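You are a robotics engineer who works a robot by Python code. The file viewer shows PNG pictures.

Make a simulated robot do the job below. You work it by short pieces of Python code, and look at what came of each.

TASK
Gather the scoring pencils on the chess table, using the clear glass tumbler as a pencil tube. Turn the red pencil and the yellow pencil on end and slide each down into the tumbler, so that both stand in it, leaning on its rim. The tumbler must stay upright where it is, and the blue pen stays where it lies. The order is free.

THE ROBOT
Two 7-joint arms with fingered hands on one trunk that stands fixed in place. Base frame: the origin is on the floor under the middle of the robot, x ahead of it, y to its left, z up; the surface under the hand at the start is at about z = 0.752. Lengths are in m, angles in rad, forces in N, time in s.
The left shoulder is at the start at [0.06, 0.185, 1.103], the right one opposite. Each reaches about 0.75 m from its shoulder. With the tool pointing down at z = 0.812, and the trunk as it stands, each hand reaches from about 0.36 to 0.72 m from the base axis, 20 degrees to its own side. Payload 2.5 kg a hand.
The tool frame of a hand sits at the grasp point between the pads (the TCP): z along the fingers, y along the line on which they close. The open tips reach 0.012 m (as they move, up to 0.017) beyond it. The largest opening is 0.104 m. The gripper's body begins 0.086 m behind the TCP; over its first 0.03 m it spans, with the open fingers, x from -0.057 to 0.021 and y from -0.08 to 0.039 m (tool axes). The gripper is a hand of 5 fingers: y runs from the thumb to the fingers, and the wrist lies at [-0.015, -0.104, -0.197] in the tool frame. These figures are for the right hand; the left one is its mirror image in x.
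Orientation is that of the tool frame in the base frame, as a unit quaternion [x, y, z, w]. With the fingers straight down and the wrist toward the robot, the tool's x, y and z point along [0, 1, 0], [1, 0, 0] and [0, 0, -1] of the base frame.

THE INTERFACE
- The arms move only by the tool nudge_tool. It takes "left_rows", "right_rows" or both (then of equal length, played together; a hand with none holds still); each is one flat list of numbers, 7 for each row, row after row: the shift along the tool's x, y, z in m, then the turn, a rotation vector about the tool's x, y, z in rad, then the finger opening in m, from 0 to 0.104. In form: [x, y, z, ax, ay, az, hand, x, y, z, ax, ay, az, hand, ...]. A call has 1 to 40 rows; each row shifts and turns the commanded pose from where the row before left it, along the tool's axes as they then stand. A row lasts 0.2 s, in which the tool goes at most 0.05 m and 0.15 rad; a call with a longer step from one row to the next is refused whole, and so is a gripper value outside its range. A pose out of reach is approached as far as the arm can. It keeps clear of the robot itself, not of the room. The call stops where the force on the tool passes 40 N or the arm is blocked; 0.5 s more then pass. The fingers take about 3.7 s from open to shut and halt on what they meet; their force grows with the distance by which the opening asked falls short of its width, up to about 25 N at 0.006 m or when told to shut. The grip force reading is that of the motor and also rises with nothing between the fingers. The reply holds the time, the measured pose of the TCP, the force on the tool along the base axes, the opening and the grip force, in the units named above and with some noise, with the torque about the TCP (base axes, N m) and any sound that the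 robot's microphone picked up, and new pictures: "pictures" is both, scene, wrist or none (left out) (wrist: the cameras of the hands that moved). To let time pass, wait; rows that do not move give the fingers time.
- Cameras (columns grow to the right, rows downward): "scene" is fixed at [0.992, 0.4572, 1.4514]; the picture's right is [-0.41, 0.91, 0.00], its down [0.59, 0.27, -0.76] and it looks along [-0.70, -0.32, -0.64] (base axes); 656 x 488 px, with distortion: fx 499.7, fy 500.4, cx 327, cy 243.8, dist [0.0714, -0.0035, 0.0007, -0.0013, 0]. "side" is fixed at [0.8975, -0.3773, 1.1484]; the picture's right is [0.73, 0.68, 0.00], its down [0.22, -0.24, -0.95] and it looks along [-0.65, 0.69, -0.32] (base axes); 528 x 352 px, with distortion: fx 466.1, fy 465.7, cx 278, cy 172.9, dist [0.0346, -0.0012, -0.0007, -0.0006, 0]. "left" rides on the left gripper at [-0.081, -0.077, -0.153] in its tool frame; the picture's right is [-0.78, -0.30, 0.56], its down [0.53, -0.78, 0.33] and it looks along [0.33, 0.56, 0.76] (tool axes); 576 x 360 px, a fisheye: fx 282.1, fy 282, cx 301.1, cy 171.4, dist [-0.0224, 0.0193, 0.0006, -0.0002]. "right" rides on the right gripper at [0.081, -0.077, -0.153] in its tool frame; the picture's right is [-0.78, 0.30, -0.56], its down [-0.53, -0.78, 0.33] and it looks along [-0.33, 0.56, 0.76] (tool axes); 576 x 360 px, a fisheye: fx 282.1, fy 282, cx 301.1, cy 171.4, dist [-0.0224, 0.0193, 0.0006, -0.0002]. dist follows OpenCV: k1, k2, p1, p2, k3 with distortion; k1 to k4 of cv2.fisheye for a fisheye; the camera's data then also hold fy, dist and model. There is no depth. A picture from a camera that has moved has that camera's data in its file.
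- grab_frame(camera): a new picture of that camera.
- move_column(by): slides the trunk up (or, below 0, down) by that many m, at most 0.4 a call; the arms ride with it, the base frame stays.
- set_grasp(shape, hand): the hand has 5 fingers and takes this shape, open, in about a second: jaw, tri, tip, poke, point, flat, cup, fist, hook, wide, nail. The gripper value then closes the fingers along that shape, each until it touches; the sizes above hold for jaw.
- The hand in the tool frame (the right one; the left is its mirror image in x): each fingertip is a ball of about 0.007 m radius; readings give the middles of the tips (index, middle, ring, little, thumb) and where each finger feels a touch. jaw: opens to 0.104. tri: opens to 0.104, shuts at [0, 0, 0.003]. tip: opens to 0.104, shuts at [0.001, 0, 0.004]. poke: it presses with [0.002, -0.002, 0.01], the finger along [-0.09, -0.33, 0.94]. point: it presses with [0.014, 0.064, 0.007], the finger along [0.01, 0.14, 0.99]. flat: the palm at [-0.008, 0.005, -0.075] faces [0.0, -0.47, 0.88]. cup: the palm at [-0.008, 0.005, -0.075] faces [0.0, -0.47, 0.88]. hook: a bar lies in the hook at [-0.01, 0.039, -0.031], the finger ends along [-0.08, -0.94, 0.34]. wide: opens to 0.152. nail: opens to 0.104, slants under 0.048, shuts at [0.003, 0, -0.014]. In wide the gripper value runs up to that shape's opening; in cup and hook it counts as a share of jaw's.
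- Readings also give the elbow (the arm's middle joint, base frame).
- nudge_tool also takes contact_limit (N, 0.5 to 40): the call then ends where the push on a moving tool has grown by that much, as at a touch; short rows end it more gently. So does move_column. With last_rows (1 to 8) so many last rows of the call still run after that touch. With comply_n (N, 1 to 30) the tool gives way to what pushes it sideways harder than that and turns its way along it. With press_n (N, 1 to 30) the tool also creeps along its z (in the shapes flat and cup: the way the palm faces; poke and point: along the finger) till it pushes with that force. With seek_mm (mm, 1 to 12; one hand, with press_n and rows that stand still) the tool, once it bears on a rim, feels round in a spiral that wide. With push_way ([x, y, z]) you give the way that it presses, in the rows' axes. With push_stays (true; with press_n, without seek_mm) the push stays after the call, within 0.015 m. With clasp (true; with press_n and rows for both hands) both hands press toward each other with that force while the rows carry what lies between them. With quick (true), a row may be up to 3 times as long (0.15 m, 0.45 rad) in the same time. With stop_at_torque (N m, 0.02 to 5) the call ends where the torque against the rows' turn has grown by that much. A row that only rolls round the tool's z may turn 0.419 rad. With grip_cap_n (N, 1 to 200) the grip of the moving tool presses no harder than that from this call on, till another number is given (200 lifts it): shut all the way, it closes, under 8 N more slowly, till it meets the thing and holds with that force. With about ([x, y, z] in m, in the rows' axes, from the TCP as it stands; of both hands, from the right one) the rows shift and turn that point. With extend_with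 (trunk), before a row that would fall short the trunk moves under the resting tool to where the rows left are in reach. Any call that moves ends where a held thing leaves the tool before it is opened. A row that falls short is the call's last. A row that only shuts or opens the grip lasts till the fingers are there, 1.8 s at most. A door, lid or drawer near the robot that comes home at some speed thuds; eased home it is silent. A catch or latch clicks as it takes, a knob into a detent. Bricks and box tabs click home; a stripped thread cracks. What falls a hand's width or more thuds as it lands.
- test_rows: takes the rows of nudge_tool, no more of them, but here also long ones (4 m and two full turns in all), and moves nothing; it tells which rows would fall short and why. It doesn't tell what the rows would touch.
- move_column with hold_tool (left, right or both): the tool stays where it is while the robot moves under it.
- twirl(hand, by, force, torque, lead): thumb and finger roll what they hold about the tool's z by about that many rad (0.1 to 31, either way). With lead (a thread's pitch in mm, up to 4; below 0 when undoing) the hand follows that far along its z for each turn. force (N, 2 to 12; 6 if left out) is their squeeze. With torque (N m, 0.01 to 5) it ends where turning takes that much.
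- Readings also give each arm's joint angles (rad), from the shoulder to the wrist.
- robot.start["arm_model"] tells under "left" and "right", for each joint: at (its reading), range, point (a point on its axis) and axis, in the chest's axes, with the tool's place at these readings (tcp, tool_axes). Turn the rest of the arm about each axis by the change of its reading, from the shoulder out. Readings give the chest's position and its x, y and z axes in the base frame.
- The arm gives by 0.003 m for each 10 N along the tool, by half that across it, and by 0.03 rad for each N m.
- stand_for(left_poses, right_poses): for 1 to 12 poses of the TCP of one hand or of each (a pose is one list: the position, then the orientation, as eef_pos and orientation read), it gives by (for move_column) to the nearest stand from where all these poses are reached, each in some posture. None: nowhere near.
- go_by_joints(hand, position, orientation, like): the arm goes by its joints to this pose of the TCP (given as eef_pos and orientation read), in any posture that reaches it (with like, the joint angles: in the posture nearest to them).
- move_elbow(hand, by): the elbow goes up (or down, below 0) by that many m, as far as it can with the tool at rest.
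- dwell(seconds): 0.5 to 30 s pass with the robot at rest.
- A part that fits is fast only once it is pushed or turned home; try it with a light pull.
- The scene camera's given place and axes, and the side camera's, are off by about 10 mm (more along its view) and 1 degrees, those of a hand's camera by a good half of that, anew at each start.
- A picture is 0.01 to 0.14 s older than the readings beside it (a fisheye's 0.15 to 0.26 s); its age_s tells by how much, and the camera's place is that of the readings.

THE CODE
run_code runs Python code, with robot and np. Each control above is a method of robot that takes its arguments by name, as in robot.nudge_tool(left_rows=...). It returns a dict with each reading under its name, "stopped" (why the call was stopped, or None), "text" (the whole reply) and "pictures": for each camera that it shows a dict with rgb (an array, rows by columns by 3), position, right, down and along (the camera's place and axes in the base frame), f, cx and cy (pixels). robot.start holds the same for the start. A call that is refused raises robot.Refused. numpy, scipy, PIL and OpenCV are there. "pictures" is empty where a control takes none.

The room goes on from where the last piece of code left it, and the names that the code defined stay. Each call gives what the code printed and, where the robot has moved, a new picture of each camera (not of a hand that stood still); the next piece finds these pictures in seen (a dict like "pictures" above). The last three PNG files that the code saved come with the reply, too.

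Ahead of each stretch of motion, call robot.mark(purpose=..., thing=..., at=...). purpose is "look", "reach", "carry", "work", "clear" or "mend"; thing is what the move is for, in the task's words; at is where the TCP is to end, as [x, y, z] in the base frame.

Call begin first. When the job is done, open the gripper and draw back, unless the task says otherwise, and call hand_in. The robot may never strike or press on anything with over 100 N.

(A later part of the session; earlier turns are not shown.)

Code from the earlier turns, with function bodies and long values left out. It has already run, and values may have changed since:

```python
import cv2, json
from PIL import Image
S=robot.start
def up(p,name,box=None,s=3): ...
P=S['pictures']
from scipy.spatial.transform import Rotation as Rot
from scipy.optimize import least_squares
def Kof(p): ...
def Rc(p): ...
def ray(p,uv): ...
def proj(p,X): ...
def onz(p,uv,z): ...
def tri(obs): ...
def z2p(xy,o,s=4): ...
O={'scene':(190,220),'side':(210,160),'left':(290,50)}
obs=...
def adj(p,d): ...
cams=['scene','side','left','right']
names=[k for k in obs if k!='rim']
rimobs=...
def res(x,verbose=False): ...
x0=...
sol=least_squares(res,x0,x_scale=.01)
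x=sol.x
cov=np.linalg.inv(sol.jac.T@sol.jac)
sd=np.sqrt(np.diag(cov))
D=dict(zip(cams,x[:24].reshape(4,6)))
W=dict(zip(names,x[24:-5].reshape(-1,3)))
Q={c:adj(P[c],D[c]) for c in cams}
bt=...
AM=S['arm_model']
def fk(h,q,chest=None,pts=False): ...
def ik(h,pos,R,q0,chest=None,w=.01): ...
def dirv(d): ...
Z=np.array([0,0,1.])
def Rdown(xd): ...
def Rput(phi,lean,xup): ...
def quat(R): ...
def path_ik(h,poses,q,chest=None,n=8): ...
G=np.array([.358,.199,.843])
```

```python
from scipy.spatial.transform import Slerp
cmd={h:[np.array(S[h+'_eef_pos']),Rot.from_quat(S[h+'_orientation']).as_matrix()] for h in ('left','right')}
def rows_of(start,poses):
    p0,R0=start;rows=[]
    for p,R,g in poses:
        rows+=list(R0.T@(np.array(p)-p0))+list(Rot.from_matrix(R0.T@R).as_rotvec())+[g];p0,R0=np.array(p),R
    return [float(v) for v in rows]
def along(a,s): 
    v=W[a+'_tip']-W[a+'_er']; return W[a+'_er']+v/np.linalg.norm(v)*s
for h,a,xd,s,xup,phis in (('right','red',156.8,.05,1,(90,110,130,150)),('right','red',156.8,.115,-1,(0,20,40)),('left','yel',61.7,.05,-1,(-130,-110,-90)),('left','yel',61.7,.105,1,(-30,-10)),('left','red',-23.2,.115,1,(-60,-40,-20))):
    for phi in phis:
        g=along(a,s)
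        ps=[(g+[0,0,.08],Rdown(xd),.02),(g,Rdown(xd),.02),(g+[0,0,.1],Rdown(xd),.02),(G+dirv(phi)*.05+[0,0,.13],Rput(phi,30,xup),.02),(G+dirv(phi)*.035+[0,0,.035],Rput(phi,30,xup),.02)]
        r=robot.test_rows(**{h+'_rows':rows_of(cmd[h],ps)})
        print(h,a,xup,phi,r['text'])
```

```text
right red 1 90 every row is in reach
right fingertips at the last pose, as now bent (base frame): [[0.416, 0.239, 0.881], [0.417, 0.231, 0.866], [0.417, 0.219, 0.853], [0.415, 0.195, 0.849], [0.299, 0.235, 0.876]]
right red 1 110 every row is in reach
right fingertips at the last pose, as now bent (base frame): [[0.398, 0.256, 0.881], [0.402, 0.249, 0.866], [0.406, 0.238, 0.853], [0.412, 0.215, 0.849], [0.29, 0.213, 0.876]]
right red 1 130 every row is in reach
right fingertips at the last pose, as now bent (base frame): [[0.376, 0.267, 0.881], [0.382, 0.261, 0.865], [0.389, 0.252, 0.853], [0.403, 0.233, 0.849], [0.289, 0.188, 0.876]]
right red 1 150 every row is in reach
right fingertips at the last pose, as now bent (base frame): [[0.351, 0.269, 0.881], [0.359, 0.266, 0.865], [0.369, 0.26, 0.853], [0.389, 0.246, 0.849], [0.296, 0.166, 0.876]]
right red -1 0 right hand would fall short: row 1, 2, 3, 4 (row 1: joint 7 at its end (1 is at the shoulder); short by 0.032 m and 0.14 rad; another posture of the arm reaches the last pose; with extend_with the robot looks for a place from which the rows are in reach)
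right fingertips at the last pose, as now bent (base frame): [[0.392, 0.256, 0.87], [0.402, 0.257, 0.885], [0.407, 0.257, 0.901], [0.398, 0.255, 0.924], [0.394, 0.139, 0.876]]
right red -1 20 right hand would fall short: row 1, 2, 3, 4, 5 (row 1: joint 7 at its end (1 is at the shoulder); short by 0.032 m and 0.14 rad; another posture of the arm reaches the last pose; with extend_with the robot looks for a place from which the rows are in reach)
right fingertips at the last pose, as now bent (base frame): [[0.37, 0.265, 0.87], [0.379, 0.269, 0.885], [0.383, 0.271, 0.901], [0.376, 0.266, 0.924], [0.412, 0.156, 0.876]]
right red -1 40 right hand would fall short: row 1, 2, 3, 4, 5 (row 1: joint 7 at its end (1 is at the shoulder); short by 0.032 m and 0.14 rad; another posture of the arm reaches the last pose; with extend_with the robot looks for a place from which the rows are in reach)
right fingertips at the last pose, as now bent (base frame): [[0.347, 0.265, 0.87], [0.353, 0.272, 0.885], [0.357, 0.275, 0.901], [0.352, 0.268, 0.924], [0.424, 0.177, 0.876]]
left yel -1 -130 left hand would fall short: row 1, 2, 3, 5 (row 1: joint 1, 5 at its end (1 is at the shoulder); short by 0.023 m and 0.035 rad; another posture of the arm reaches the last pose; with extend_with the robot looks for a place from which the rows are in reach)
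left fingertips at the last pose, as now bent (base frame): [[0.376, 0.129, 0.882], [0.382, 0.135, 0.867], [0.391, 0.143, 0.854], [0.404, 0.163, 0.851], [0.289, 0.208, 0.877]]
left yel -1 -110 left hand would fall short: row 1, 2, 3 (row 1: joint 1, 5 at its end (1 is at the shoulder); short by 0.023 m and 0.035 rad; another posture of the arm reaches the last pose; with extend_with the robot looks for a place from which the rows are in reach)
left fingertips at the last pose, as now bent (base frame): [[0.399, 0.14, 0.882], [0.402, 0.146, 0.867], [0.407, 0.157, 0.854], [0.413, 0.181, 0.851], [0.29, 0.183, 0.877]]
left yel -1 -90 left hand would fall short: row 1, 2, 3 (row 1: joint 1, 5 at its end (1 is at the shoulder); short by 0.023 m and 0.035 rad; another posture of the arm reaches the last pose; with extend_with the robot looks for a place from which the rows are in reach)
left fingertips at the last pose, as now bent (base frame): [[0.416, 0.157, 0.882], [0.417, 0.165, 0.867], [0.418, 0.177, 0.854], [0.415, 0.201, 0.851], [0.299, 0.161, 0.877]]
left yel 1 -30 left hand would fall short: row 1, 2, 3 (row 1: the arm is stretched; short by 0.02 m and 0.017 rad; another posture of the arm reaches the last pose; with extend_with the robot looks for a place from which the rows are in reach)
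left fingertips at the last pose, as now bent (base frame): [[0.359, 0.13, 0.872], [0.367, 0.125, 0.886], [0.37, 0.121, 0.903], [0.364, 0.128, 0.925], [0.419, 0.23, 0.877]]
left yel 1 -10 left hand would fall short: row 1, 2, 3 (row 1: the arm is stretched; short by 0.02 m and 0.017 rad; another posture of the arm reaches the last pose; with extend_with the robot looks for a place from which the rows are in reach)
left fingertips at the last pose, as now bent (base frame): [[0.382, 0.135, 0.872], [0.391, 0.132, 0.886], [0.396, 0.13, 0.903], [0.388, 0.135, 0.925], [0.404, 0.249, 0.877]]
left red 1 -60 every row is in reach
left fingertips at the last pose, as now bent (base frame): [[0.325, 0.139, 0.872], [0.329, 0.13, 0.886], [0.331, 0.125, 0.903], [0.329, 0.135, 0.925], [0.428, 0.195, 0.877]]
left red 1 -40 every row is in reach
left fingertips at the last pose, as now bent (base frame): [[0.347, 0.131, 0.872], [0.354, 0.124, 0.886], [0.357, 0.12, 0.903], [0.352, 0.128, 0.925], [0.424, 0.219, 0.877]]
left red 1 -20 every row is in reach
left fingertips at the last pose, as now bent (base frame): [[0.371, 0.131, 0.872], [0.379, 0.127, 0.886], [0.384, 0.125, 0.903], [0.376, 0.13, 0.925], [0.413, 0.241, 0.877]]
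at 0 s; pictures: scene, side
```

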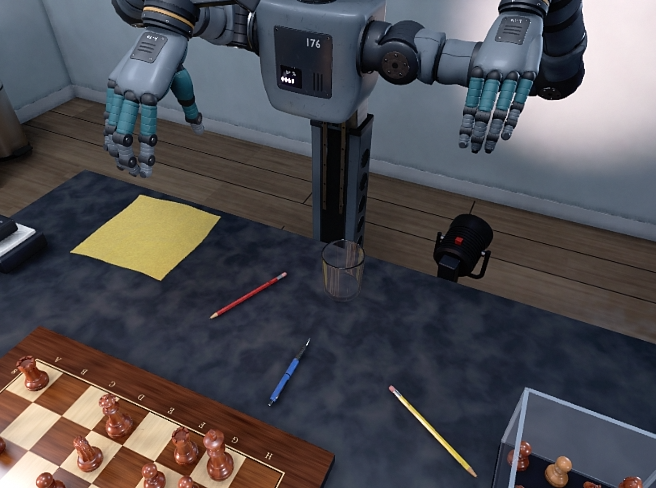

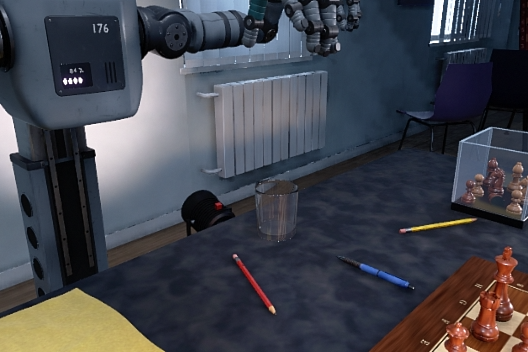

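```python
rng=np.random.default_rng(0)
def margin(h,q):
    rg=np.array(AM[h]['range']); return np.minimum(q-rg[:,0],rg[:,1]-q)
def allik(h,p,R,n=40,chest=None):
    rg=np.array(AM[h]['range']);out=[]
    for i in range(n):
        q,e=ik(h,p,R,rng.uniform(rg[:,0],rg[:,1]),chest,w=.003)
        if e<.003: 
            pts=fk(h,q,chest,True)[2]; out.append((q,pts[3],pts[5],margin(h,q).min()))
    out.sort(key=lambda o:o[1][2]); return out
def show(t,o):
    print(t); last=[]
    for q,e,w,m in o:
        if m>.1 and all(np.abs(q-l).max()>.45 for l in last): print('  ',q.round(2),e.round(2),w.round(2),round(m,2)); last.append(q)
show('L yel',allik('left',along('yel',.05),Rdown(61.7)))
show('L yel put -110',allik('left',G+dirv(-110)*.035+[0,0,.035],Rput(-110,30,-1)))
show('R red',allik('right',along('red',.05),Rdown(156.8)))
show('R red put 130',allik('right',G+dirv(130)*.035+[0,0,.035],Rput(130,30,1)))
show('L red',allik('left',along('red',.115),Rdown(-23.2)))
show('L red put -40',allik('left',G+dirv(-40)*.035+[0,0,.025],Rput(-40,30,1)))
show('R red tipgrip',allik('right',along('red',.115),Rdown(156.8)))
show('R red put 20',allik('right',G+dirv(20)*.035+[0,0,.025],Rput(20,30,-1)))
```

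```text
L yel
   [ 0.88  0.5   0.34  0.61  0.62 -1.3  -1.16] [0.25 0.32 0.97] [0.46 0.46 0.95] 0.57
   [ 0.87  0.53  0.23  0.61 -2.42  1.28  2.01] [0.25 0.33 0.97] [0.46 0.46 0.95] 0.44
   [ 0.87  0.68 -0.26  0.61  1.17 -1.15 -1.04] [0.24 0.35 0.98] [0.46 0.46 0.95] 0.57
   [ 1.    0.81 -0.89  0.61  1.7  -0.98 -1.01] [0.23 0.37 1.01] [0.46 0.46 0.95] 0.57
   [ 1.07  0.85 -1.14  0.61 -1.24  0.92  2.12] [0.23 0.38 1.02] [0.46 0.46 0.95] 0.58
   [ 1.42  0.34  2.21  0.61 -1.28 -1.12 -1.72] [0.3  0.29 1.06] [0.46 0.46 0.95] 0.36
   [ 1.46  0.8  -2.33  0.61 -0.13  0.74  1.82] [0.25 0.37 1.07] [0.46 0.46 0.95] 0.23
L yel put -110
   [ 0.04  0.4   0.43  1.89  1.56 -1.69  0.15] [0.09 0.3  0.86] [0.31 0.37 0.96] 0.31
   [-0.16  1.13 -0.04  1.89  2.18 -0.94 -0.08] [0.06 0.43 0.99] [0.31 0.37 0.96] 0.62
   [ 0.42  1.46 -0.88  1.89 -0.43  0.7   2.67] [0.09 0.45 1.07] [0.31 0.37 0.96] 0.33
   [ 1.14  1.48 -1.66  1.89 -0.29  0.67  2.56] [0.1  0.45 1.08] [0.31 0.37 0.96] 0.45
   [ 1.62  1.46 -2.17  1.89 -0.19  0.66  2.47] [0.1  0.45 1.09] [0.31 0.37 0.96] 0.4
   [-0.99  1.8   0.32  1.89  0.11  0.65  2.22] [0.13 0.45 1.12] [0.31 0.37 0.96] 0.17
   [1.82 0.01 2.4  1.89 1.7  1.87 1.34] [0.32 0.2  1.16] [0.31 0.37 0.96] 0.14
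   [-0.91  2.36 -0.19  1.89 -2.13 -0.98 -1.61] [0.22 0.38 1.2 ] [0.31 0.37 0.96] 0.21
R red
   [ 0.39 -0.09 -0.45  1.63 -2.66  1.49  2.55] [ 0.18 -0.15  0.86] [ 0.39 -0.04  0.95] 0.2
   [ 0.52  0.11 -0.7   1.63  0.68 -1.35 -0.38] [ 0.21 -0.2   0.88] [ 0.39 -0.04  0.95] 0.51
   [ 0.9   0.37 -1.25  1.63  0.97 -1.   -0.03] [ 0.27 -0.26  0.95] [ 0.39 -0.04  0.95] 0.77
   [ 1.47  0.33 -2.01  1.63 -1.94  0.48 -2.78] [ 0.32 -0.26  1.07] [ 0.39 -0.04  0.95] 0.22
   [ 1.69  0.19 -2.32  1.63  1.17 -0.23  0.65] [ 0.33 -0.22  1.12] [ 0.39 -0.04  0.95] 0.24
   [ 1.78  0.1  -2.46  1.63 -2.23  0.12 -2.12] [ 0.33 -0.2   1.14] [ 0.39 -0.04  0.95] 0.11
R red put 130
   [ 0.4  -0.22 -0.57  1.58 -2.21  1.25 -2.77] [ 0.18 -0.12  0.87] [0.37 0.02 0.96] 0.18
   [ 0.5  -0.08 -0.73  1.58  1.06 -1.1   0.48] [ 0.2  -0.15  0.88] [0.37 0.02 0.96] 0.32
   [ 1.01  0.21 -1.4   1.58  1.49 -0.5   0.73] [ 0.29 -0.22  0.96] [0.37 0.02 0.96] 0.61
   [ 1.07  0.21 -1.47  1.58 -1.61  0.45 -2.41] [ 0.3  -0.22  0.98] [0.37 0.02 0.96] 0.6
   [ 1.38  0.18 -1.86  1.58 -1.02  0.13 -2.7 ] [ 0.32 -0.22  1.05] [0.37 0.02 0.96] 0.31
   [ 1.5   0.14 -2.01  1.58  0.33  0.08  2.36] [ 0.33 -0.2   1.07] [0.37 0.02 0.96] 0.54
   [ 1.79 -0.08 -2.41  1.58  1.59  0.43  1.46] [ 0.32 -0.15  1.15] [0.37 0.02 0.96] 0.16
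   [ 1.81 -0.1  -2.44  1.58 -1.52 -0.46 -1.68] [ 0.32 -0.14  1.15] [0.37 0.02 0.96] 0.13
L red
   [ 0.87 -0.04 -0.22  0.83 -2.35  1.8   1.46] [0.28 0.17 0.94] [0.53 0.13 0.95] 0.21
   [ 0.9   0.05 -0.42  0.83  1.   -1.72 -1.62] [0.28 0.19 0.95] [0.53 0.13 0.95] 0.28
   [ 0.96  0.15 -0.73  0.83 -1.84  1.6   1.57] [0.29 0.21 0.96] [0.53 0.13 0.95] 0.41
   [ 1.04  0.22 -0.98  0.83  1.54 -1.5  -1.55] [0.3  0.23 0.98] [0.53 0.13 0.95] 0.51
   [ 1.22  0.28 -1.47  0.83  1.98 -1.3  -1.59] [0.31 0.24 1.01] [0.53 0.13 0.95] 0.68
   [ 1.26  0.28 -1.56  0.83 -1.07  1.27  1.54] [0.31 0.24 1.02] [0.53 0.13 0.95] 0.69
L red put -40
   [ 0.07  0.55  0.28  1.87 -1.4   1.69  0.8 ] [0.09 0.33 0.88] [0.33 0.36 0.98] 0.32
   [ 0.04  0.64  0.23  1.87  1.81 -1.6  -2.36] [0.09 0.35 0.89] [0.33 0.36 0.98] 0.41
   [ 0.09  1.26 -0.33  1.87 -0.78  1.02  0.45] [0.09 0.44 1.02] [0.33 0.36 0.98] 0.64
   [ 0.64  1.42 -1.02  1.87 -0.52  0.9   0.25] [0.1  0.45 1.06] [0.33 0.36 0.98] 0.64
   [ 1.08  1.44 -1.5   1.87 -0.42  0.87  0.17] [0.11 0.45 1.08] [0.33 0.36 0.98] 0.64
   [ 1.76  1.41 -2.26  1.87 -0.26  0.83  0.03] [0.12 0.45 1.1 ] [0.33 0.36 0.98] 0.31
   [-0.85  2.11  0.04  1.87  0.43  0.87 -0.54] [0.18 0.42 1.18] [0.33 0.36 0.98] 0.3
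R red tipgrip
   [ 0.57 -0.07 -0.38  1.36 -2.55  1.43  2.43] [ 0.22 -0.16  0.89] [ 0.45 -0.06  0.95] 0.31
   [ 0.66  0.1  -0.62  1.36  0.79 -1.3  -0.56] [ 0.24 -0.2   0.9 ] [ 0.45 -0.06  0.95] 0.5
   [ 0.82  0.26 -0.94  1.36 -2.13  1.12  2.74] [ 0.26 -0.24  0.93] [ 0.45 -0.06  0.95] 0.26
   [ 0.89  0.3  -1.07  1.36  1.1  -1.04 -0.35] [ 0.27 -0.25  0.95] [ 0.45 -0.06  0.95] 0.71
R red put 20
   [ 0.14 -0.29 -0.77  1.86  0.22 -1.05 -1.56] [ 0.11 -0.09  0.85] [0.27 0.06 0.98] 0.11
   [ 0.5  -0.02 -1.08  1.86  0.25 -0.94 -1.  ] [ 0.2  -0.16  0.87] [0.27 0.06 0.98] 0.38
   [ 0.86  0.11 -1.41  1.86  0.21 -0.84 -0.5 ] [ 0.27 -0.19  0.93] [0.27 0.06 0.98] 0.51
   [ 1.21  0.11 -1.72  1.86  0.12 -0.78  0.  ] [ 0.31 -0.19  1.01] [0.27 0.06 0.98] 0.51
   [ 1.56 -0.   -2.04  1.86 -0.01 -0.76  0.55] [ 0.33 -0.17  1.09] [0.27 0.06 0.98] 0.4
   [ 1.88 -0.23 -2.32  1.86 -0.15 -0.79  1.14] [ 0.31 -0.11  1.17] [0.27 0.06 0.98] 0.17
at 0 s; pictures: none, as the robot has not moved
```

```python
gy=along('yel',.038); Ry=Rdown(61.7); pre=gy+[0,0,.12]
q0=np.array(S['left_joint angles'])
for like in ([0.88,0.5,0.34,0.61,0.62,-1.3,-1.16],[0.87,0.68,-0.26,0.61,1.17,-1.15,-1.04],[1.,0.81,-0.89,0.61,1.7,-0.98,-1.01]):
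    q1,e=ik('left',pre,Ry,np.array(like)); print(q1,e)
    for t in np.linspace(0,1,6):
        p,R,pts=fk('left',q0+(q1-q0)*t,pts=True); print('  ',p,R[:,2],pts[3],pts[5])
for mid in ([.42,.38,.9],[.36,.38,.9],[.5,.38,1.05]):
    ps=[(np.array(mid),Rdown(72),.05),(gy+[0,0,.04],Ry,.02),(gy,Ry,.02)]
    print(robot.test_rows(left_rows=rows_of(cmd['left'],ps))['text'])
```

```text
[ 0.9361  0.5088  0.3072  0.9925  0.5922 -1.6541 -0.9135] 0.00013394353158038106
   [0.3101 0.3751 1.1214] [ 0.0018  0.0007 -1.    ] [0.0691 0.4557 1.1122] [0.2053 0.3898 1.3185]
   [0.3329 0.4524 1.0955] [ 0.1286 -0.0887 -0.9877] [0.0734 0.4517 1.0571] [0.2031 0.4765 1.2762]
   [0.3639 0.5011 1.0343] [ 0.169  -0.1502 -0.9741] [0.1009 0.4355 1.0086] [0.2268 0.5353 1.2078]
   [0.4136 0.5038 0.9601] [ 0.1318 -0.1805 -0.9747] [0.1469 0.4077 0.9761] [0.2842 0.5528 1.1359]
   [0.4778 0.4609 0.901 ] [ 0.0532 -0.144  -0.9882] [0.2028 0.3693 0.966 ] [0.3681 0.5238 1.0855]
   [0.5433 0.3891 0.8759] [-0.0001 -0.0001 -1.    ] [0.2582 0.3222 0.9807] [0.4584 0.4519 1.0732]
[ 0.928   0.8031 -0.263   0.9926  1.1515 -1.4154 -0.7138] 0.00014618165980580792
   [0.3101 0.3751 1.1214] [ 0.0018  0.0007 -1.    ] [0.0691 0.4557 1.1122] [0.2053 0.3898 1.3185]
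   [0.3427 0.4231 1.0874] [ 0.0511 -0.1271 -0.9906] [0.0743 0.4538 1.0716] [0.2284 0.463  1.2756]
   [0.384  0.4516 1.0323] [ 0.0696 -0.2072 -0.9759] [0.0961 0.4447 1.035 ] [0.267  0.5112 1.2135]
   [0.4346 0.4515 0.9688] [ 0.0516 -0.2251 -0.973 ] [0.1319 0.4284 1.0089] [0.3234 0.5243 1.1488]
   [0.4898 0.4258 0.9125] [ 0.0152 -0.1615 -0.9868] [0.1767 0.4053 0.9978] [0.3912 0.5017 1.0985]
   [0.5433 0.3891 0.8759] [-0.0001 -0.0001 -1.    ] [0.224  0.376  1.0042] [0.4584 0.4519 1.0732]
[ 1.1455  1.007  -0.9074  0.9927  1.6022 -1.1632 -0.6623] 0.0001667518197802832
   [0.3101 0.3751 1.1214] [ 0.0018  0.0007 -1.    ] [0.0691 0.4557 1.1122] [0.2053 0.3898 1.3185]
   [0.3502 0.3991 1.0808] [-0.0005 -0.1575 -0.9876] [0.0765 0.4546 1.0816] [0.2472 0.4529 1.2721]
   [0.3983 0.4087 1.0267] [-0.0016 -0.2603 -0.9655] [0.098  0.4489 1.0551] [0.298  0.4908 1.209 ]
   [0.4501 0.4015 0.967 ] [-0.0116 -0.2814 -0.9595] [0.1306 0.4384 1.0385] [0.3553 0.4972 1.1457]
   [0.4993 0.3882 0.9125] [-0.02   -0.1995 -0.9797] [0.1693 0.4234 1.0361] [0.4115 0.479  1.0972]
   [0.5433 0.3891 0.8759] [-0.0001 -0.0001 -1.    ] [0.208  0.4052 1.0496] [0.4584 0.4519 1.0732]
every row is in reach
left fingertips at the last pose, as now bent (base frame): [[0.592, 0.355, 0.753], [0.601, 0.369, 0.752], [0.609, 0.384, 0.756], [0.614, 0.399, 0.775], [0.491, 0.416, 0.754]]
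every row is in reach
left fingertips at the last pose, as now bent (base frame): [[0.592, 0.355, 0.753], [0.601, 0.369, 0.752], [0.61, 0.384, 0.756], [0.614, 0.399, 0.775], [0.491, 0.416, 0.754]]
left hand would fall short: row 2, 3 (row 2: joint 1, 5 at its end (1 is at the shoulder); short by 0.049 m and 0.035 rad; another posture of the arm reaches the last pose; with extend_with the robot looks for a place from which the rows are in reach)
left fingertips at the last pose, as now bent (base frame): [[0.592, 0.355, 0.753], [0.601, 0.369, 0.752], [0.609, 0.384, 0.756], [0.614, 0.399, 0.775], [0.491, 0.416, 0.754]]
at 0 s; pictures: scene, side
```

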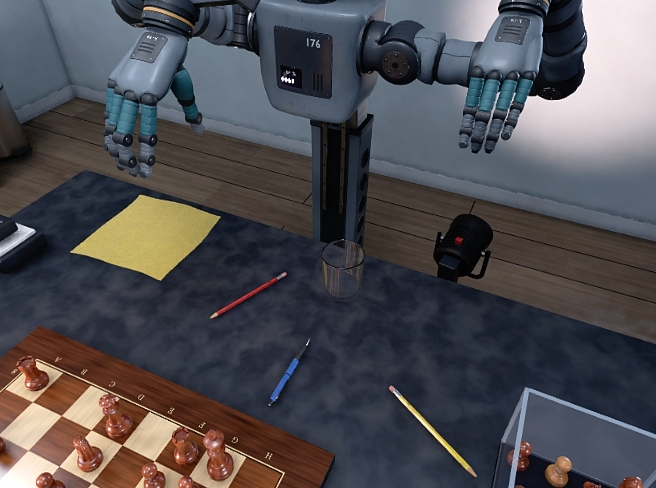

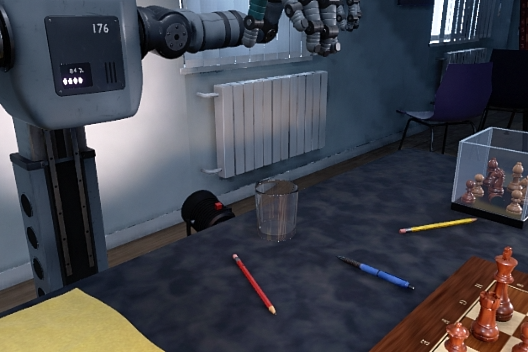

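```python
from math import comb
def bez(cp,t):
    cp=np.array(cp,float);n=len(cp)-1
    return sum(comb(n,i)*t**i*(1-t)**(n-i)*cp[i] for i in range(n+1))
def sm(t): t=np.clip(t,0,1); return t*t*(3-2*t)
def ease(t): return .35*t+.65*sm(t)
def rint(R0,R1,t): return Rot.from_rotvec(Rot.from_matrix(R1@R0.T).as_rotvec()*t).as_matrix()@R0
def curve(cp,R0,R1,g0,g1,n,rwin=(0,1),gwin=(0,1)):
    out=[]
    for i in range(1,n+1):
        t=i/n
        out.append((bez(cp,ease(t)),rint(R0,R1,ease(np.clip((t-rwin[0])/(rwin[1]-rwin[0]),0,1))),g0+(g1-g0)*np.clip((t-gwin[0])/(gwin[1]-gwin[0]),0,1)))
    return out
p0,R0=cmd['left']; pre=gy+[0,0,.035]
for c1,c2 in (([.36,.38,.93],pre+[0,0,.07]),([.33,.38,.92],pre+[-.02,0,.06]),([.32,.38,.88],pre+[-.04,0,.05])):
    ps=curve([p0,c1,c2,pre],R0,Ry,.104,.02,18)
    tail=[(gy,Ry,.02),(gy+[0,0,.06],Ry,.02),(G+dirv(-90)*.06+[0,0,.13],Rput(-90,30,-1),.02),(G+dirv(-90)*.05+[0,0,.03],Rput(-90,30,-1),.02)]
    print(robot.test_rows(left_rows=rows_of(cmd['left'],ps))['text'])
    r=robot.test_rows(left_rows=rows_of(cmd['left'],ps+tail));print(r['text'])
    gr=along('red',.13);Rr=Rdown(-23.2)
    tail+=[(G+[0.03,0.02,.11],Rput(-85,45,-1),.02),(gr+[0,0,.05],Rr,.02),(gr,Rr,.02),(gr+[0,0,.06],Rr,.02),(G+dirv(-35)*.06+[0,0,.13],Rput(-35,25,1),.02),(G+dirv(-35)*.05+[0,0,.03],Rput(-35,25,1),.02)]
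    r=robot.test_rows(left_rows=rows_of(cmd['left'],ps+tail));print(r['text']);print()
print(r.keys())
```

```text
left hand would fall short: row 14, 15, 16, 17, 18 (row 14: joint 1, 5 at its end (1 is at the shoulder); short by 0.004 m and 0.0 rad; another posture of the arm reaches the last pose; with extend_with the robot looks for a place from which the rows are in reach)
left fingertips at the last pose, as now bent (base frame): [[0.592, 0.355, 0.788], [0.601, 0.369, 0.787], [0.61, 0.384, 0.791], [0.614, 0.398, 0.81], [0.492, 0.416, 0.789]]
left hand would fall short: row 14, 15, 16, 17, 18, 19, 20, 21 (row 14: joint 1, 5 at its end (1 is at the shoulder); short by 0.004 m and 0.0 rad; another posture of the arm reaches the last pose; with extend_with the robot looks for a place from which the rows are in reach)
left fingertips at the last pose, as now bent (base frame): [[0.416, 0.142, 0.877], [0.417, 0.15, 0.862], [0.418, 0.162, 0.849], [0.415, 0.186, 0.846], [0.299, 0.146, 0.872]]
left hand would fall short: row 14, 15, 16, 17, 18, 19, 20, 21, 24, 25, 26, 27, 28 (row 14: joint 1, 5 at its end (1 is at the shoulder); short by 0.004 m and 0.0 rad; another posture of the arm reaches the last pose; with extend_with the robot looks for a place from which the rows are in reach)
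left fingertips at the last pose, as now bent (base frame): [[0.366, 0.121, 0.867], [0.372, 0.116, 0.882], [0.375, 0.113, 0.899], [0.367, 0.122, 0.92], [0.435, 0.216, 0.872]]

left hand would fall short: row 15, 16, 17, 18 (row 15: joint 1, 5 at its end (1 is at the shoulder); short by 0.015 m and 0.035 rad; another posture of the arm reaches the last pose; with extend_with the robot looks for a place from which the rows are in reach)
left fingertips at the last pose, as now bent (base frame): [[0.592, 0.355, 0.788], [0.601, 0.369, 0.787], [0.609, 0.384, 0.791], [0.614, 0.399, 0.81], [0.491, 0.416, 0.789]]
left hand would fall short: row 15, 16, 17, 18, 19, 20, 21 (row 15: joint 1, 5 at its end (1 is at the shoulder); short by 0.015 m and 0.035 rad; another posture of the arm reaches the last pose; with extend_with the robot looks for a place from which the rows are in reach)
left fingertips at the last pose, as now bent (base frame): [[0.416, 0.142, 0.877], [0.417, 0.15, 0.862], [0.418, 0.162, 0.849], [0.415, 0.186, 0.846], [0.299, 0.146, 0.872]]
left hand would fall short: row 15, 16, 17, 18, 19, 20, 21, 24, 25, 26, 27, 28 (row 15: joint 1, 5 at its end (1 is at the shoulder); short by 0.015 m and 0.035 rad; another posture of the arm reaches the last pose; with extend_with the robot looks for a place from which the rows are in reach)
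left fingertips at the last pose, as now bent (base frame): [[0.366, 0.121, 0.867], [0.372, 0.116, 0.882], [0.374, 0.113, 0.899], [0.367, 0.122, 0.92], [0.434, 0.216, 0.872]]

left hand would fall short: row 15, 16, 17, 18 (row 15: joint 1, 5 at its end (1 is at the shoulder); short by 0.014 m and 0.017 rad; another posture of the arm reaches the last pose; with extend_with the robot looks for a place from which the rows are in reach)
left fingertips at the last pose, as now bent (base frame): [[0.592, 0.355, 0.788], [0.601, 0.369, 0.787], [0.61, 0.384, 0.791], [0.614, 0.398, 0.81], [0.492, 0.416, 0.789]]
left hand would fall short: row 15, 16, 17, 18, 19, 20, 21 (row 15: joint 1, 5 at its end (1 is at the shoulder); short by 0.014 m and 0.017 rad; another posture of the arm reaches the last pose; with extend_with the robot looks for a place from which the rows are in reach)
left fingertips at the last pose, as now bent (base frame): [[0.416, 0.142, 0.877], [0.417, 0.15, 0.862], [0.418, 0.162, 0.849], [0.415, 0.186, 0.846], [0.299, 0.146, 0.872]]
left hand would fall short: row 15, 16, 17, 18, 19, 20, 21, 24, 25, 26, 27, 28 (row 15: joint 1, 5 at its end (1 is at the shoulder); short by 0.014 m and 0.017 rad; another posture of the arm reaches the last pose; with extend_with the robot looks for a place from which the rows are in reach)
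left fingertips at the last pose, as now bent (base frame): [[0.366, 0.121, 0.867], [0.372, 0.116, 0.882], [0.374, 0.113, 0.899], [0.367, 0.122, 0.92], [0.435, 0.216, 0.872]]

dict_keys(['stopped', 'text', 'left hand would fall short', 'left fingertips at the last pose, as now bent (base frame)', 'pictures'])
at 0 s; pictures: scene, side
```

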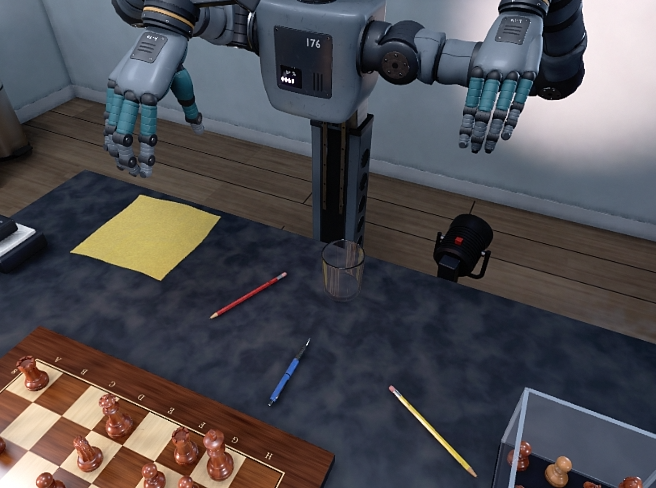

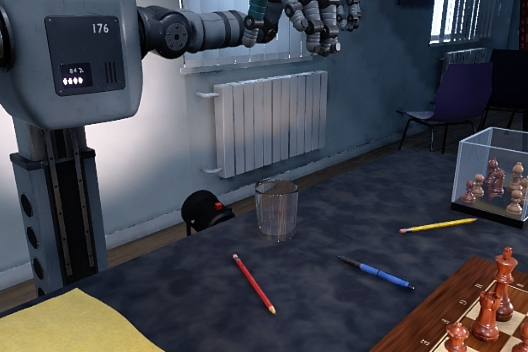

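```python
p1=gy+[-.015,0,.14]
q1,e=ik('left',p1,Ry,np.array([1.0,0.95,-0.7,1.1,1.5,-1.25,-0.65])); print(q1,e)
LOG=[]
def rep(r):
    LOG.append(r); print('\n'.join(l for l in r['text'].split('\n') if not l.startswith('right_') and not l.startswith('chest axes')))
robot.mark(purpose='reach',thing='yellow pencil',at=[float(v) for v in gy])
r=robot.set_grasp(shape='nail',hand='left'); rep(r)
r=robot.go_by_joints(hand='left',position=[float(v) for v in p1],orientation=[float(v) for v in quat(Ry)],like=[float(v) for v in q1]); rep(r)
cmd['left']=[p1,Ry]
```

```text
[ 1.0362  1.0275 -0.6754  1.1089  1.4884 -1.2722 -0.6002] 1.3776317226903313e-05
time_s: 0.9
left_eef_pos: [0.3148, 0.376, 1.1198]
left_orientation: [0.707, 0.707, -0.001, 0.0]
left_force: [-0.2, 0.4, -0.8]
left_moment: [0.03, 0.02, 0.02]
left_gripper_width: 0.1031
left_gripper_force: 0.1
left_shape: nail
left_fingertips: [[-0.0011, 0.0579, 0.0034], [0.0088, -0.004, -0.042], [0.0257, -0.0079, -0.0499], [0.0368, -0.0085, -0.0561], [0.0003, -0.059, 0.0012]]
left_joint angles: [-0.159, 1.543, 1.143, 1.937, 1.676, -1.892, 0.36]
left_elbow: [0.0716, 0.4549, 1.1125]
trunk travel left (down, up): [-0.658, 0.192]
chest position: [0.003, 0.0026, 1.1035]
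time_s: 5.2
left_eef_pos: [0.5267, 0.3888, 0.8952]
left_orientation: [0.86, 0.511, -0.002, 0.0]
left_force: [-0.5, -0.6, 0.1]
left_moment: [-0.02, -0.01, 0.01]
left_gripper_width: 0.1037
left_gripper_force: 0.1
left_shape: nail
left_fingertips: [[-0.0016, 0.0577, 0.0017], [0.0084, -0.0036, -0.047], [0.0252, -0.0065, -0.0557], [0.0362, -0.0079, -0.0616], [-0.0004, -0.0606, 0.0018]]
left_joint angles: [1.025, 1.051, -0.674, 1.147, 1.503, -1.272, -0.585]
left_elbow: [0.1921, 0.412, 1.0416]
trunk travel left (down, up): [-0.658, 0.192]
chest position: [0.0043, 0.0031, 1.1019]
at 5 s; pictures: scene, left, side
```

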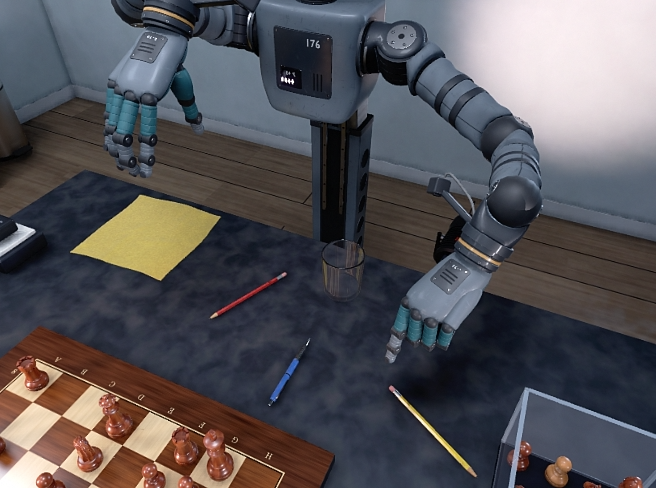

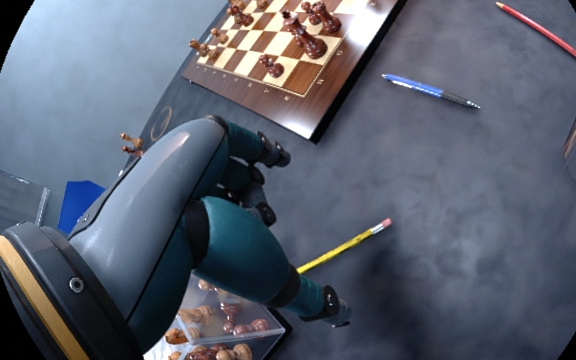

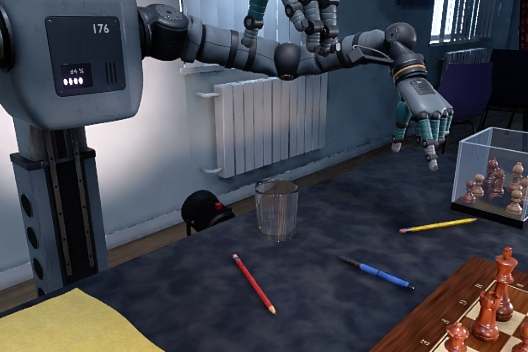

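```python
V1={k:dict(v) for k,v in seen.items()}; r1=LOG[-1]
def tips(r,h='left'):
    R=Rot.from_quat(r[h+'_orientation']).as_matrix(); return np.array(r[h+'_eef_pos'])+np.array(r[h+'_fingertips'])@R.T
def over(p,c,pts,name,box,s=4):
    q=adj(p,D[c]); im=np.array(Image.fromarray(p['rgb']).crop(box).resize(((box[2]-box[0])*s,(box[3]-box[1])*s),Image.BICUBIC))
    for u in proj(q,pts):
        cv2.circle(im,(int(round((u[0]-box[0]+.5)*s-.5)),int(round((u[1]-box[1]+.5)*s-.5))),3,(0,255,0),1)
    Image.fromarray(im).save(name)
pts=np.r_[tips(r1),list(W.values())]
over(V1['left'],'left',pts,'a.png',(240,0,540,340),4)
over(V1['scene'],'scene',pts,'b.png',(360,280,490,410),7)
over(V1['side'],'side',pts,'c.png',(370,110,500,240),7)
```

```text
at 5 s; pictures: a.png, b.png, c.png
```

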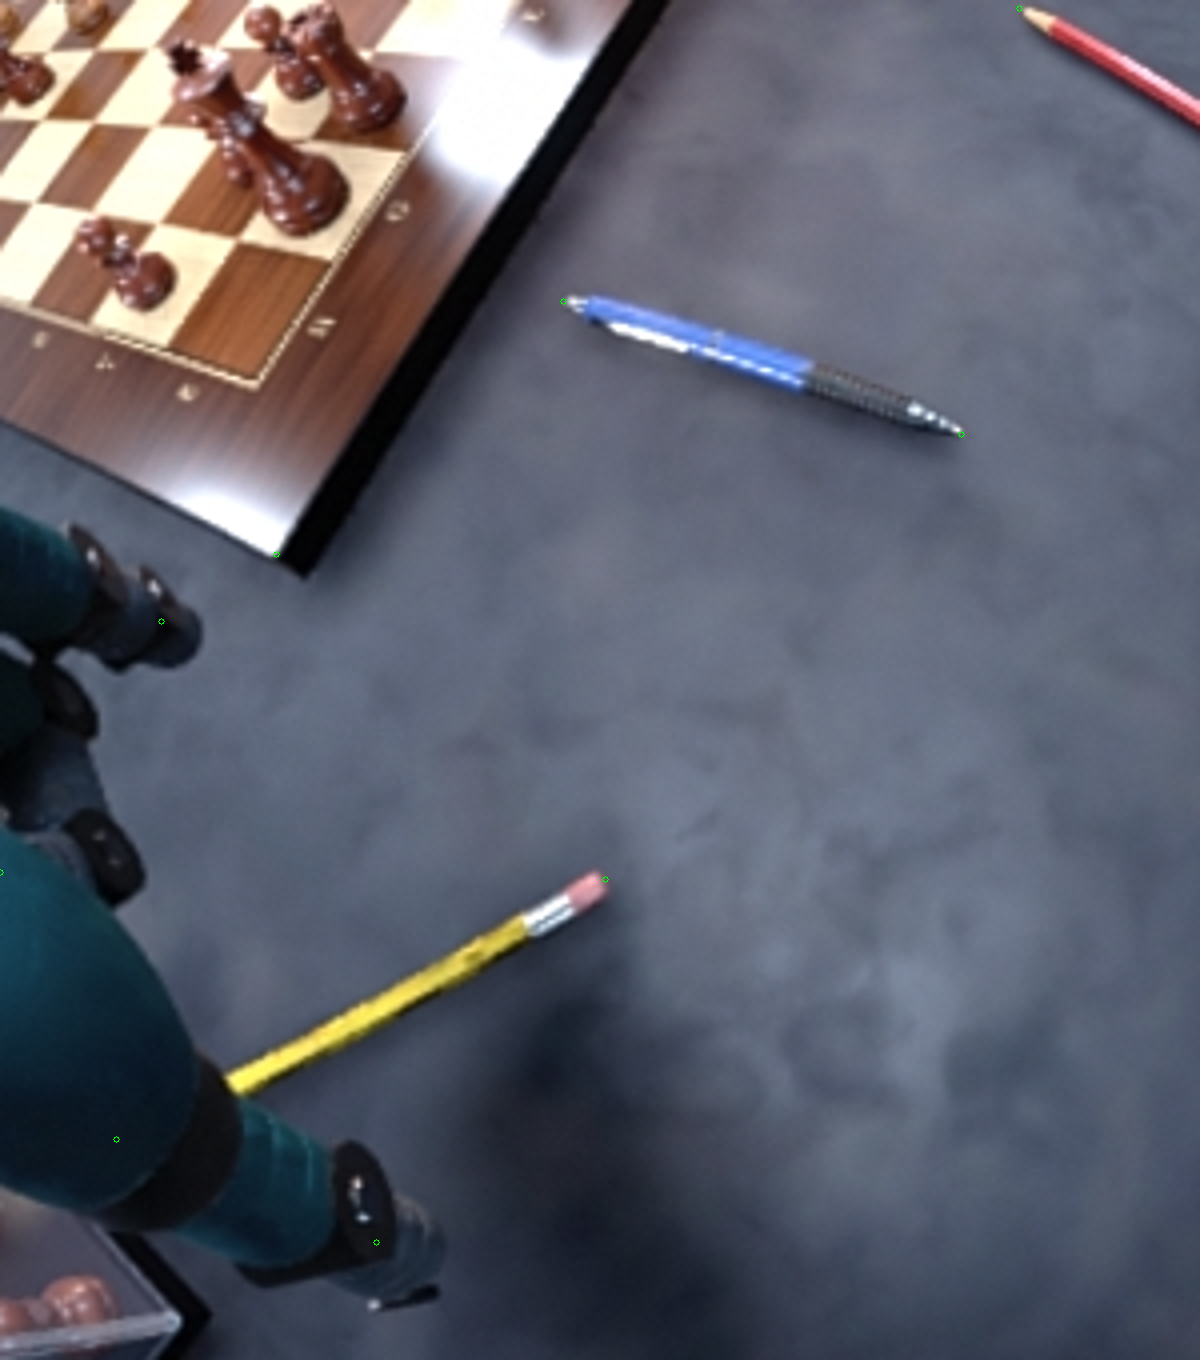

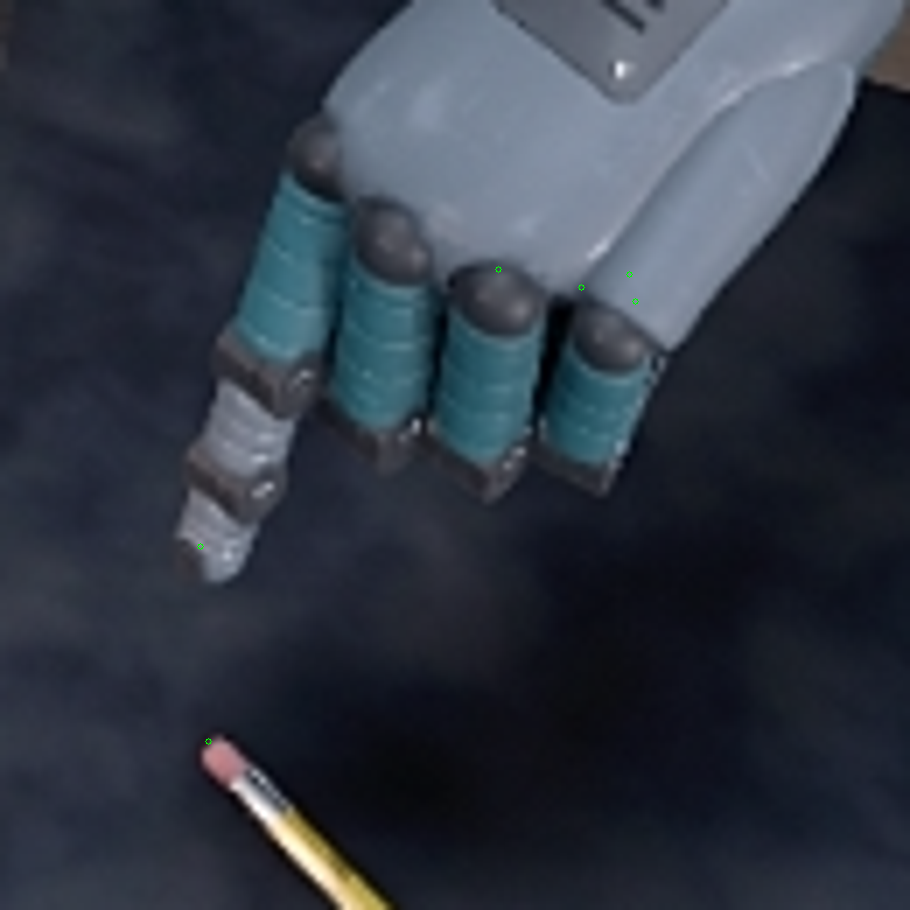

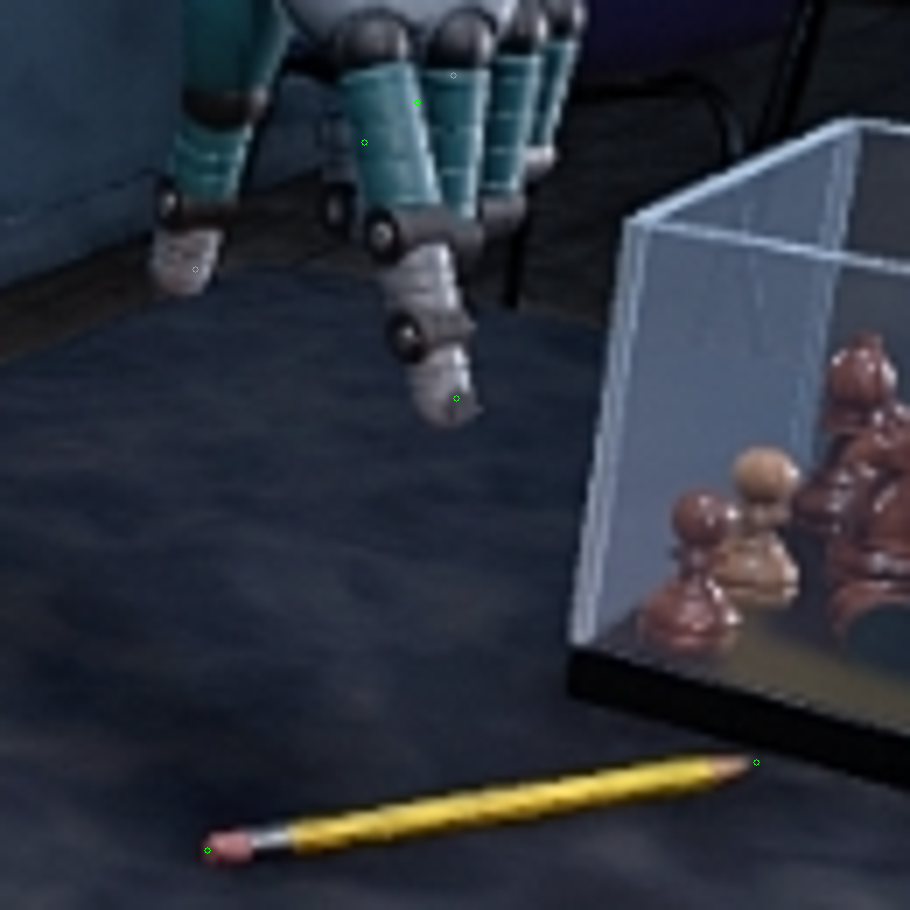

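```python
OB=[]  # (cam,pic,name or xyz,uv,sigma)
for k in names:
    for c,xy in obs[k].items(): OB.append((c,P[c],k,z2p(xy,O[c]),.5 if c in('scene','side') else .8))
for k,xy in {'red_tip':(1020,9),'pen_end':(566,301),'pen_tip':(963,433),'corner':(277,556),'yel_er':(603,880)}.items(): OB.append(('left',V1['left'],k,z2p(xy,(240,0)),.9))
T1=tips(r1)
R1=Rot.from_quat(r1['left_orientation']).as_matrix(); T1[0]=r1['left_eef_pos']+R1@[-.0013,.0578,.0025]; T1[4]=r1['left_eef_pos']+R1@[0,-.0597,.0016]
OB+=[('scene',V1['scene'],T1[0],z2p((212,550),(360,280),7),.7),('side',V1['side'],T1[0],z2p((444,398),(370,110),7),.6),('side',V1['side'],T1[4],z2p((184,266),(370,110),7),.6),
('left',V1['left'],T1[0],z2p((167,633),(240,0)),1.2),('left',V1['left'],T1[4],z2p((394,1246),(240,0)),1.5)]
def res(x,verbose=False):
    Dd=dict(zip(cams,x[:24].reshape(4,6))); X=dict(zip(names,x[24:24+3*len(names)].reshape(-1,3))); rim=x[-4:]
    r=[]
    for i,c in enumerate(cams):
        s=1 if i<2 else .6
        r+=list(Dd[c][:3]/(np.array([.007,.007,.012])*s))+list(Dd[c][3:]/(.012*s))
    for c,p,k,uv,sg in OB:
        e=proj(adj(p,Dd[c]),X[k] if isinstance(k,str) else k)[0]-uv; r+=list(e/sg)
        if verbose and np.abs(e).max()>.7: print(c,k,e)
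    for k in names:
        if k!='corner': r.append((X[k][2]-x[-5]-(.004 if 'pen' not in k else .005))/.0007)
    r.append((x[-5]-TZ[0])/TZ[1])
    for c,p,uv,sg in RO:
        w=onz(adj(p,Dd[c]),uv,rim[2]); r.append((np.linalg.norm(w[:2]-rim[:2])-rim[3])/sg)
    return np.array(r)
RO=[(c,P[c],z2p(xy,O[c]),.002 if c!='side' else .004) for c in cams for xy in rimobs[c]]; TZ=(.752,.002)
def solve():
    global x,D,W,Q,G
    sol=least_squares(res,x,x_scale=.01); x=sol.x; res(x,True)
    sd=np.sqrt(np.diag(np.linalg.inv(sol.jac.T@sol.jac)))
    D=dict(zip(cams,x[:24].reshape(4,6))); W=dict(zip(names,x[24:-5].reshape(-1,3))); print(D);print(W); print(x[-5:],sd[24:36],sol.cost)
    Q={c:adj(P[c],D[c]) for c in cams}; G=x[-4:-1].copy()
    for a in ['red','yel']:
        v=W[a+'_tip']-W[a+'_er']; print(a,np.linalg.norm(v),np.degrees(np.arctan2(v[1],v[0])))
solve()
gy=along('yel',.04); print(gy)
pre=gy+[0,0,.022]
ps=curve([cmd['left'][0],pre+[0,0,.06],pre],Ry,Ry,.104,.018,15)
gr=along('red',.13)
tail=[(gy,Ry,.02),(gy+[0,0,.06],Ry,.02),(G+dirv(-90)*.06+[0,0,.13],Rput(-90,30,-1),.02),(G+dirv(-90)*.05+[0,0,.03],Rput(-90,30,-1),.02)]
tail+=[(G+[0.03,0.02,.11],Rput(-85,45,-1),.02),(gr+[0,0,.05],Rr,.02),(gr,Rr,.02),(gr+[0,0,.06],Rr,.02),(G+dirv(-35)*.06+[0,0,.13],Rput(-35,25,1),.02),(G+dirv(-35)*.05+[0,0,.03],Rput(-35,25,1),.02)]
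print(robot.test_rows(left_rows=rows_of(cmd['left'],ps+tail))['text'])
```

```text
left pen_end [0.0256 1.0728]
right pen_end [1.035  0.7011]
right corner [-0.1861 -0.9215]
left [0.5768 0.36   0.8926] [ 1.1879 -0.3929]
left [0.4743 0.4173 0.8937] [-1.5221  1.006 ]
{'scene': array([-0.0038, -0.0057, -0.0004, -0.0144,  0.0001, -0.0081]), 'side': array([ 0.0013,  0.0058,  0.0036, -0.004 ,  0.0041, -0.0002]), 'left': array([-0.0022,  0.0003,  0.0055,  0.0001,  0.0049,  0.0107]), 'right': array([ 0.0024, -0.0018, -0.0009,  0.0012,  0.0059,  0.006 ])}
{'red_tip': array([0.5332, 0.0132, 0.7566]), 'red_er': array([0.3707, 0.0837, 0.7572]), 'yel_tip': array([0.6122, 0.5102, 0.7567]), 'yel_er': array([0.5281, 0.3555, 0.7563]), 'pen_tip': array([0.4981, 0.1976, 0.7573]), 'pen_end': array([0.6397, 0.1978, 0.7575]), 'corner': array([0.6742, 0.323 , 0.7728])}
[0.7526 0.36   0.1995 0.8437 0.0391] [0.0014 0.0018 0.0011 0.0016 0.0016 0.0012 0.0011 0.0013 0.0011 0.0008 0.0009 0.0011] 19.082854980322427
red 0.17705944225720535 -23.468291630236234
yel 0.17614406330718602 61.47984490584056
[0.5472 0.3906 0.7564]
every row is in reach
left fingertips at the last pose, as now bent (base frame): [[0.369, 0.122, 0.872], [0.372, 0.196, 0.902], [0.373, 0.199, 0.919], [0.372, 0.201, 0.932], [0.437, 0.219, 0.873]]
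at 5 s; pictures: scene, side
```

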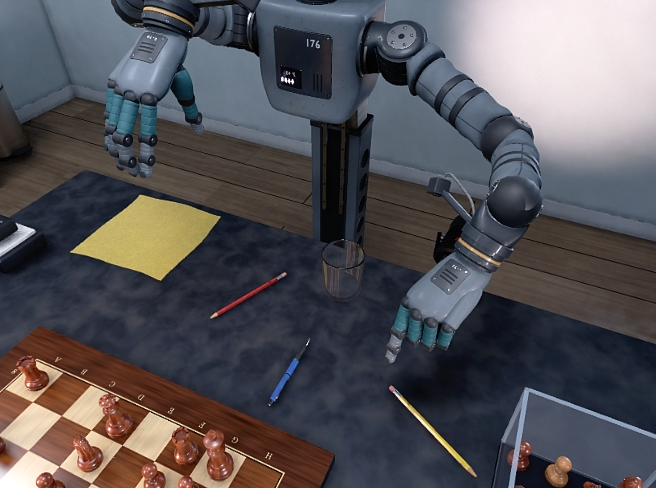

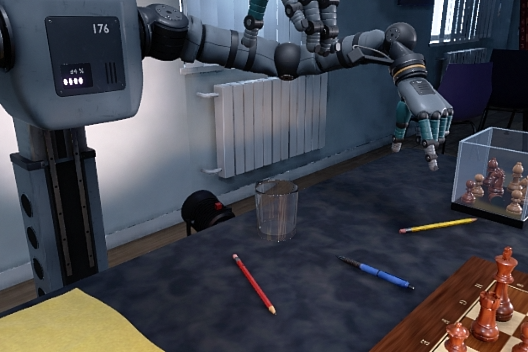

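```python
def play(ps,h='left',**kw):
    r=robot.nudge_tool(**{h+'_rows':rows_of(cmd[h],ps)},**kw); cmd[h]=[np.array(ps[-1][0]),ps[-1][1]]; rep(r); return r
pre=gy+Ry@[.003,0,0]; pre[2]=.770
ps=curve([cmd['left'][0],pre+[0,0,.06],pre],Ry,Ry,.104,.018,15,gwin=(0,.9))
robot.mark(purpose='reach',thing='yellow pencil',at=[float(v) for v in pre])
r=play(ps); print(pre,tips(r))
```

```text
time_s: 8.7
left_eef_pos: [0.549, 0.3946, 0.7709]
left_orientation: [0.86, 0.511, -0.002, 0.001]
left_force: [-0.4, 1.0, 0.2]
left_moment: [-0.02, 0.02, 0.0]
left_gripper_width: 0.0179
left_gripper_force: 0.2
left_shape: nail
left_fingertips: [[-0.0032, 0.0118, -0.0148], [0.0089, -0.0037, -0.0488], [0.0249, -0.0068, -0.0559], [0.0359, -0.0071, -0.0628], [-0.0018, -0.0155, -0.0168]]
left_joint angles: [0.901, 0.836, -0.66, 0.773, 1.501, -1.056, -0.892]
left_elbow: [0.2214, 0.3761, 0.9982]
left joints allow a turn about the tool's z of: [0.175, -2.269]
trunk travel left (down, up): [-0.658, 0.192]
chest position: [0.0045, 0.003, 1.1019]
[0.5486 0.3933 0.77  ] [[0.5579 0.3862 0.7857]
 [0.5501 0.4044 0.8197]
 [0.5551 0.4199 0.8267]
 [0.5601 0.4298 0.8335]
 [0.5346 0.4005 0.7877]]
at 9 s; pictures: scene, left, side
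```

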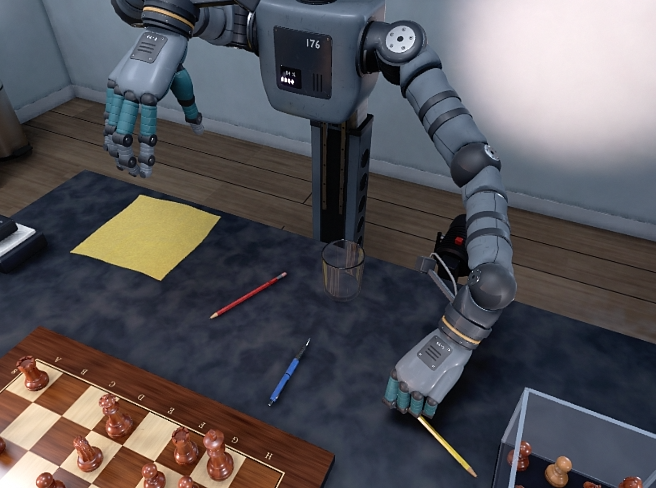

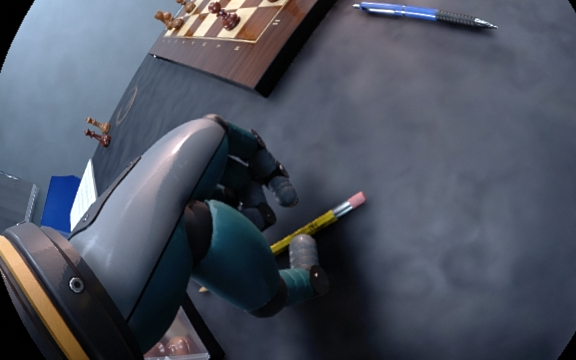

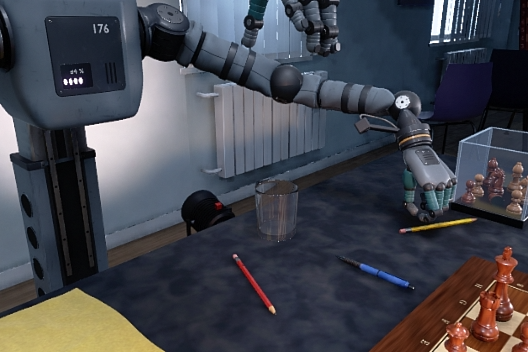

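```python
V2={k:dict(v) for k,v in seen.items()}; r2=LOG[-1]
T2=tips(r2); mid=(T2[0]+T2[4])/2
pts=np.r_[T2[[0,4]],list(W.values()),[along('yel',s) for s in (.02,.04,.06,.08)],[[mid[0],mid[1],.7563]]]
over(V2['left'],'left',pts,'a.png',(230,150,390,310),7)
over(V2['side'],'side',pts,'c.png',(380,160,490,250),9)
print(mid,Ry.T@(mid-gy))
```

```text
[0.5462 0.3933 0.7867] [ 0.0019 -0.0021 -0.0303]
at 9 s; pictures: a.png, c.png
```

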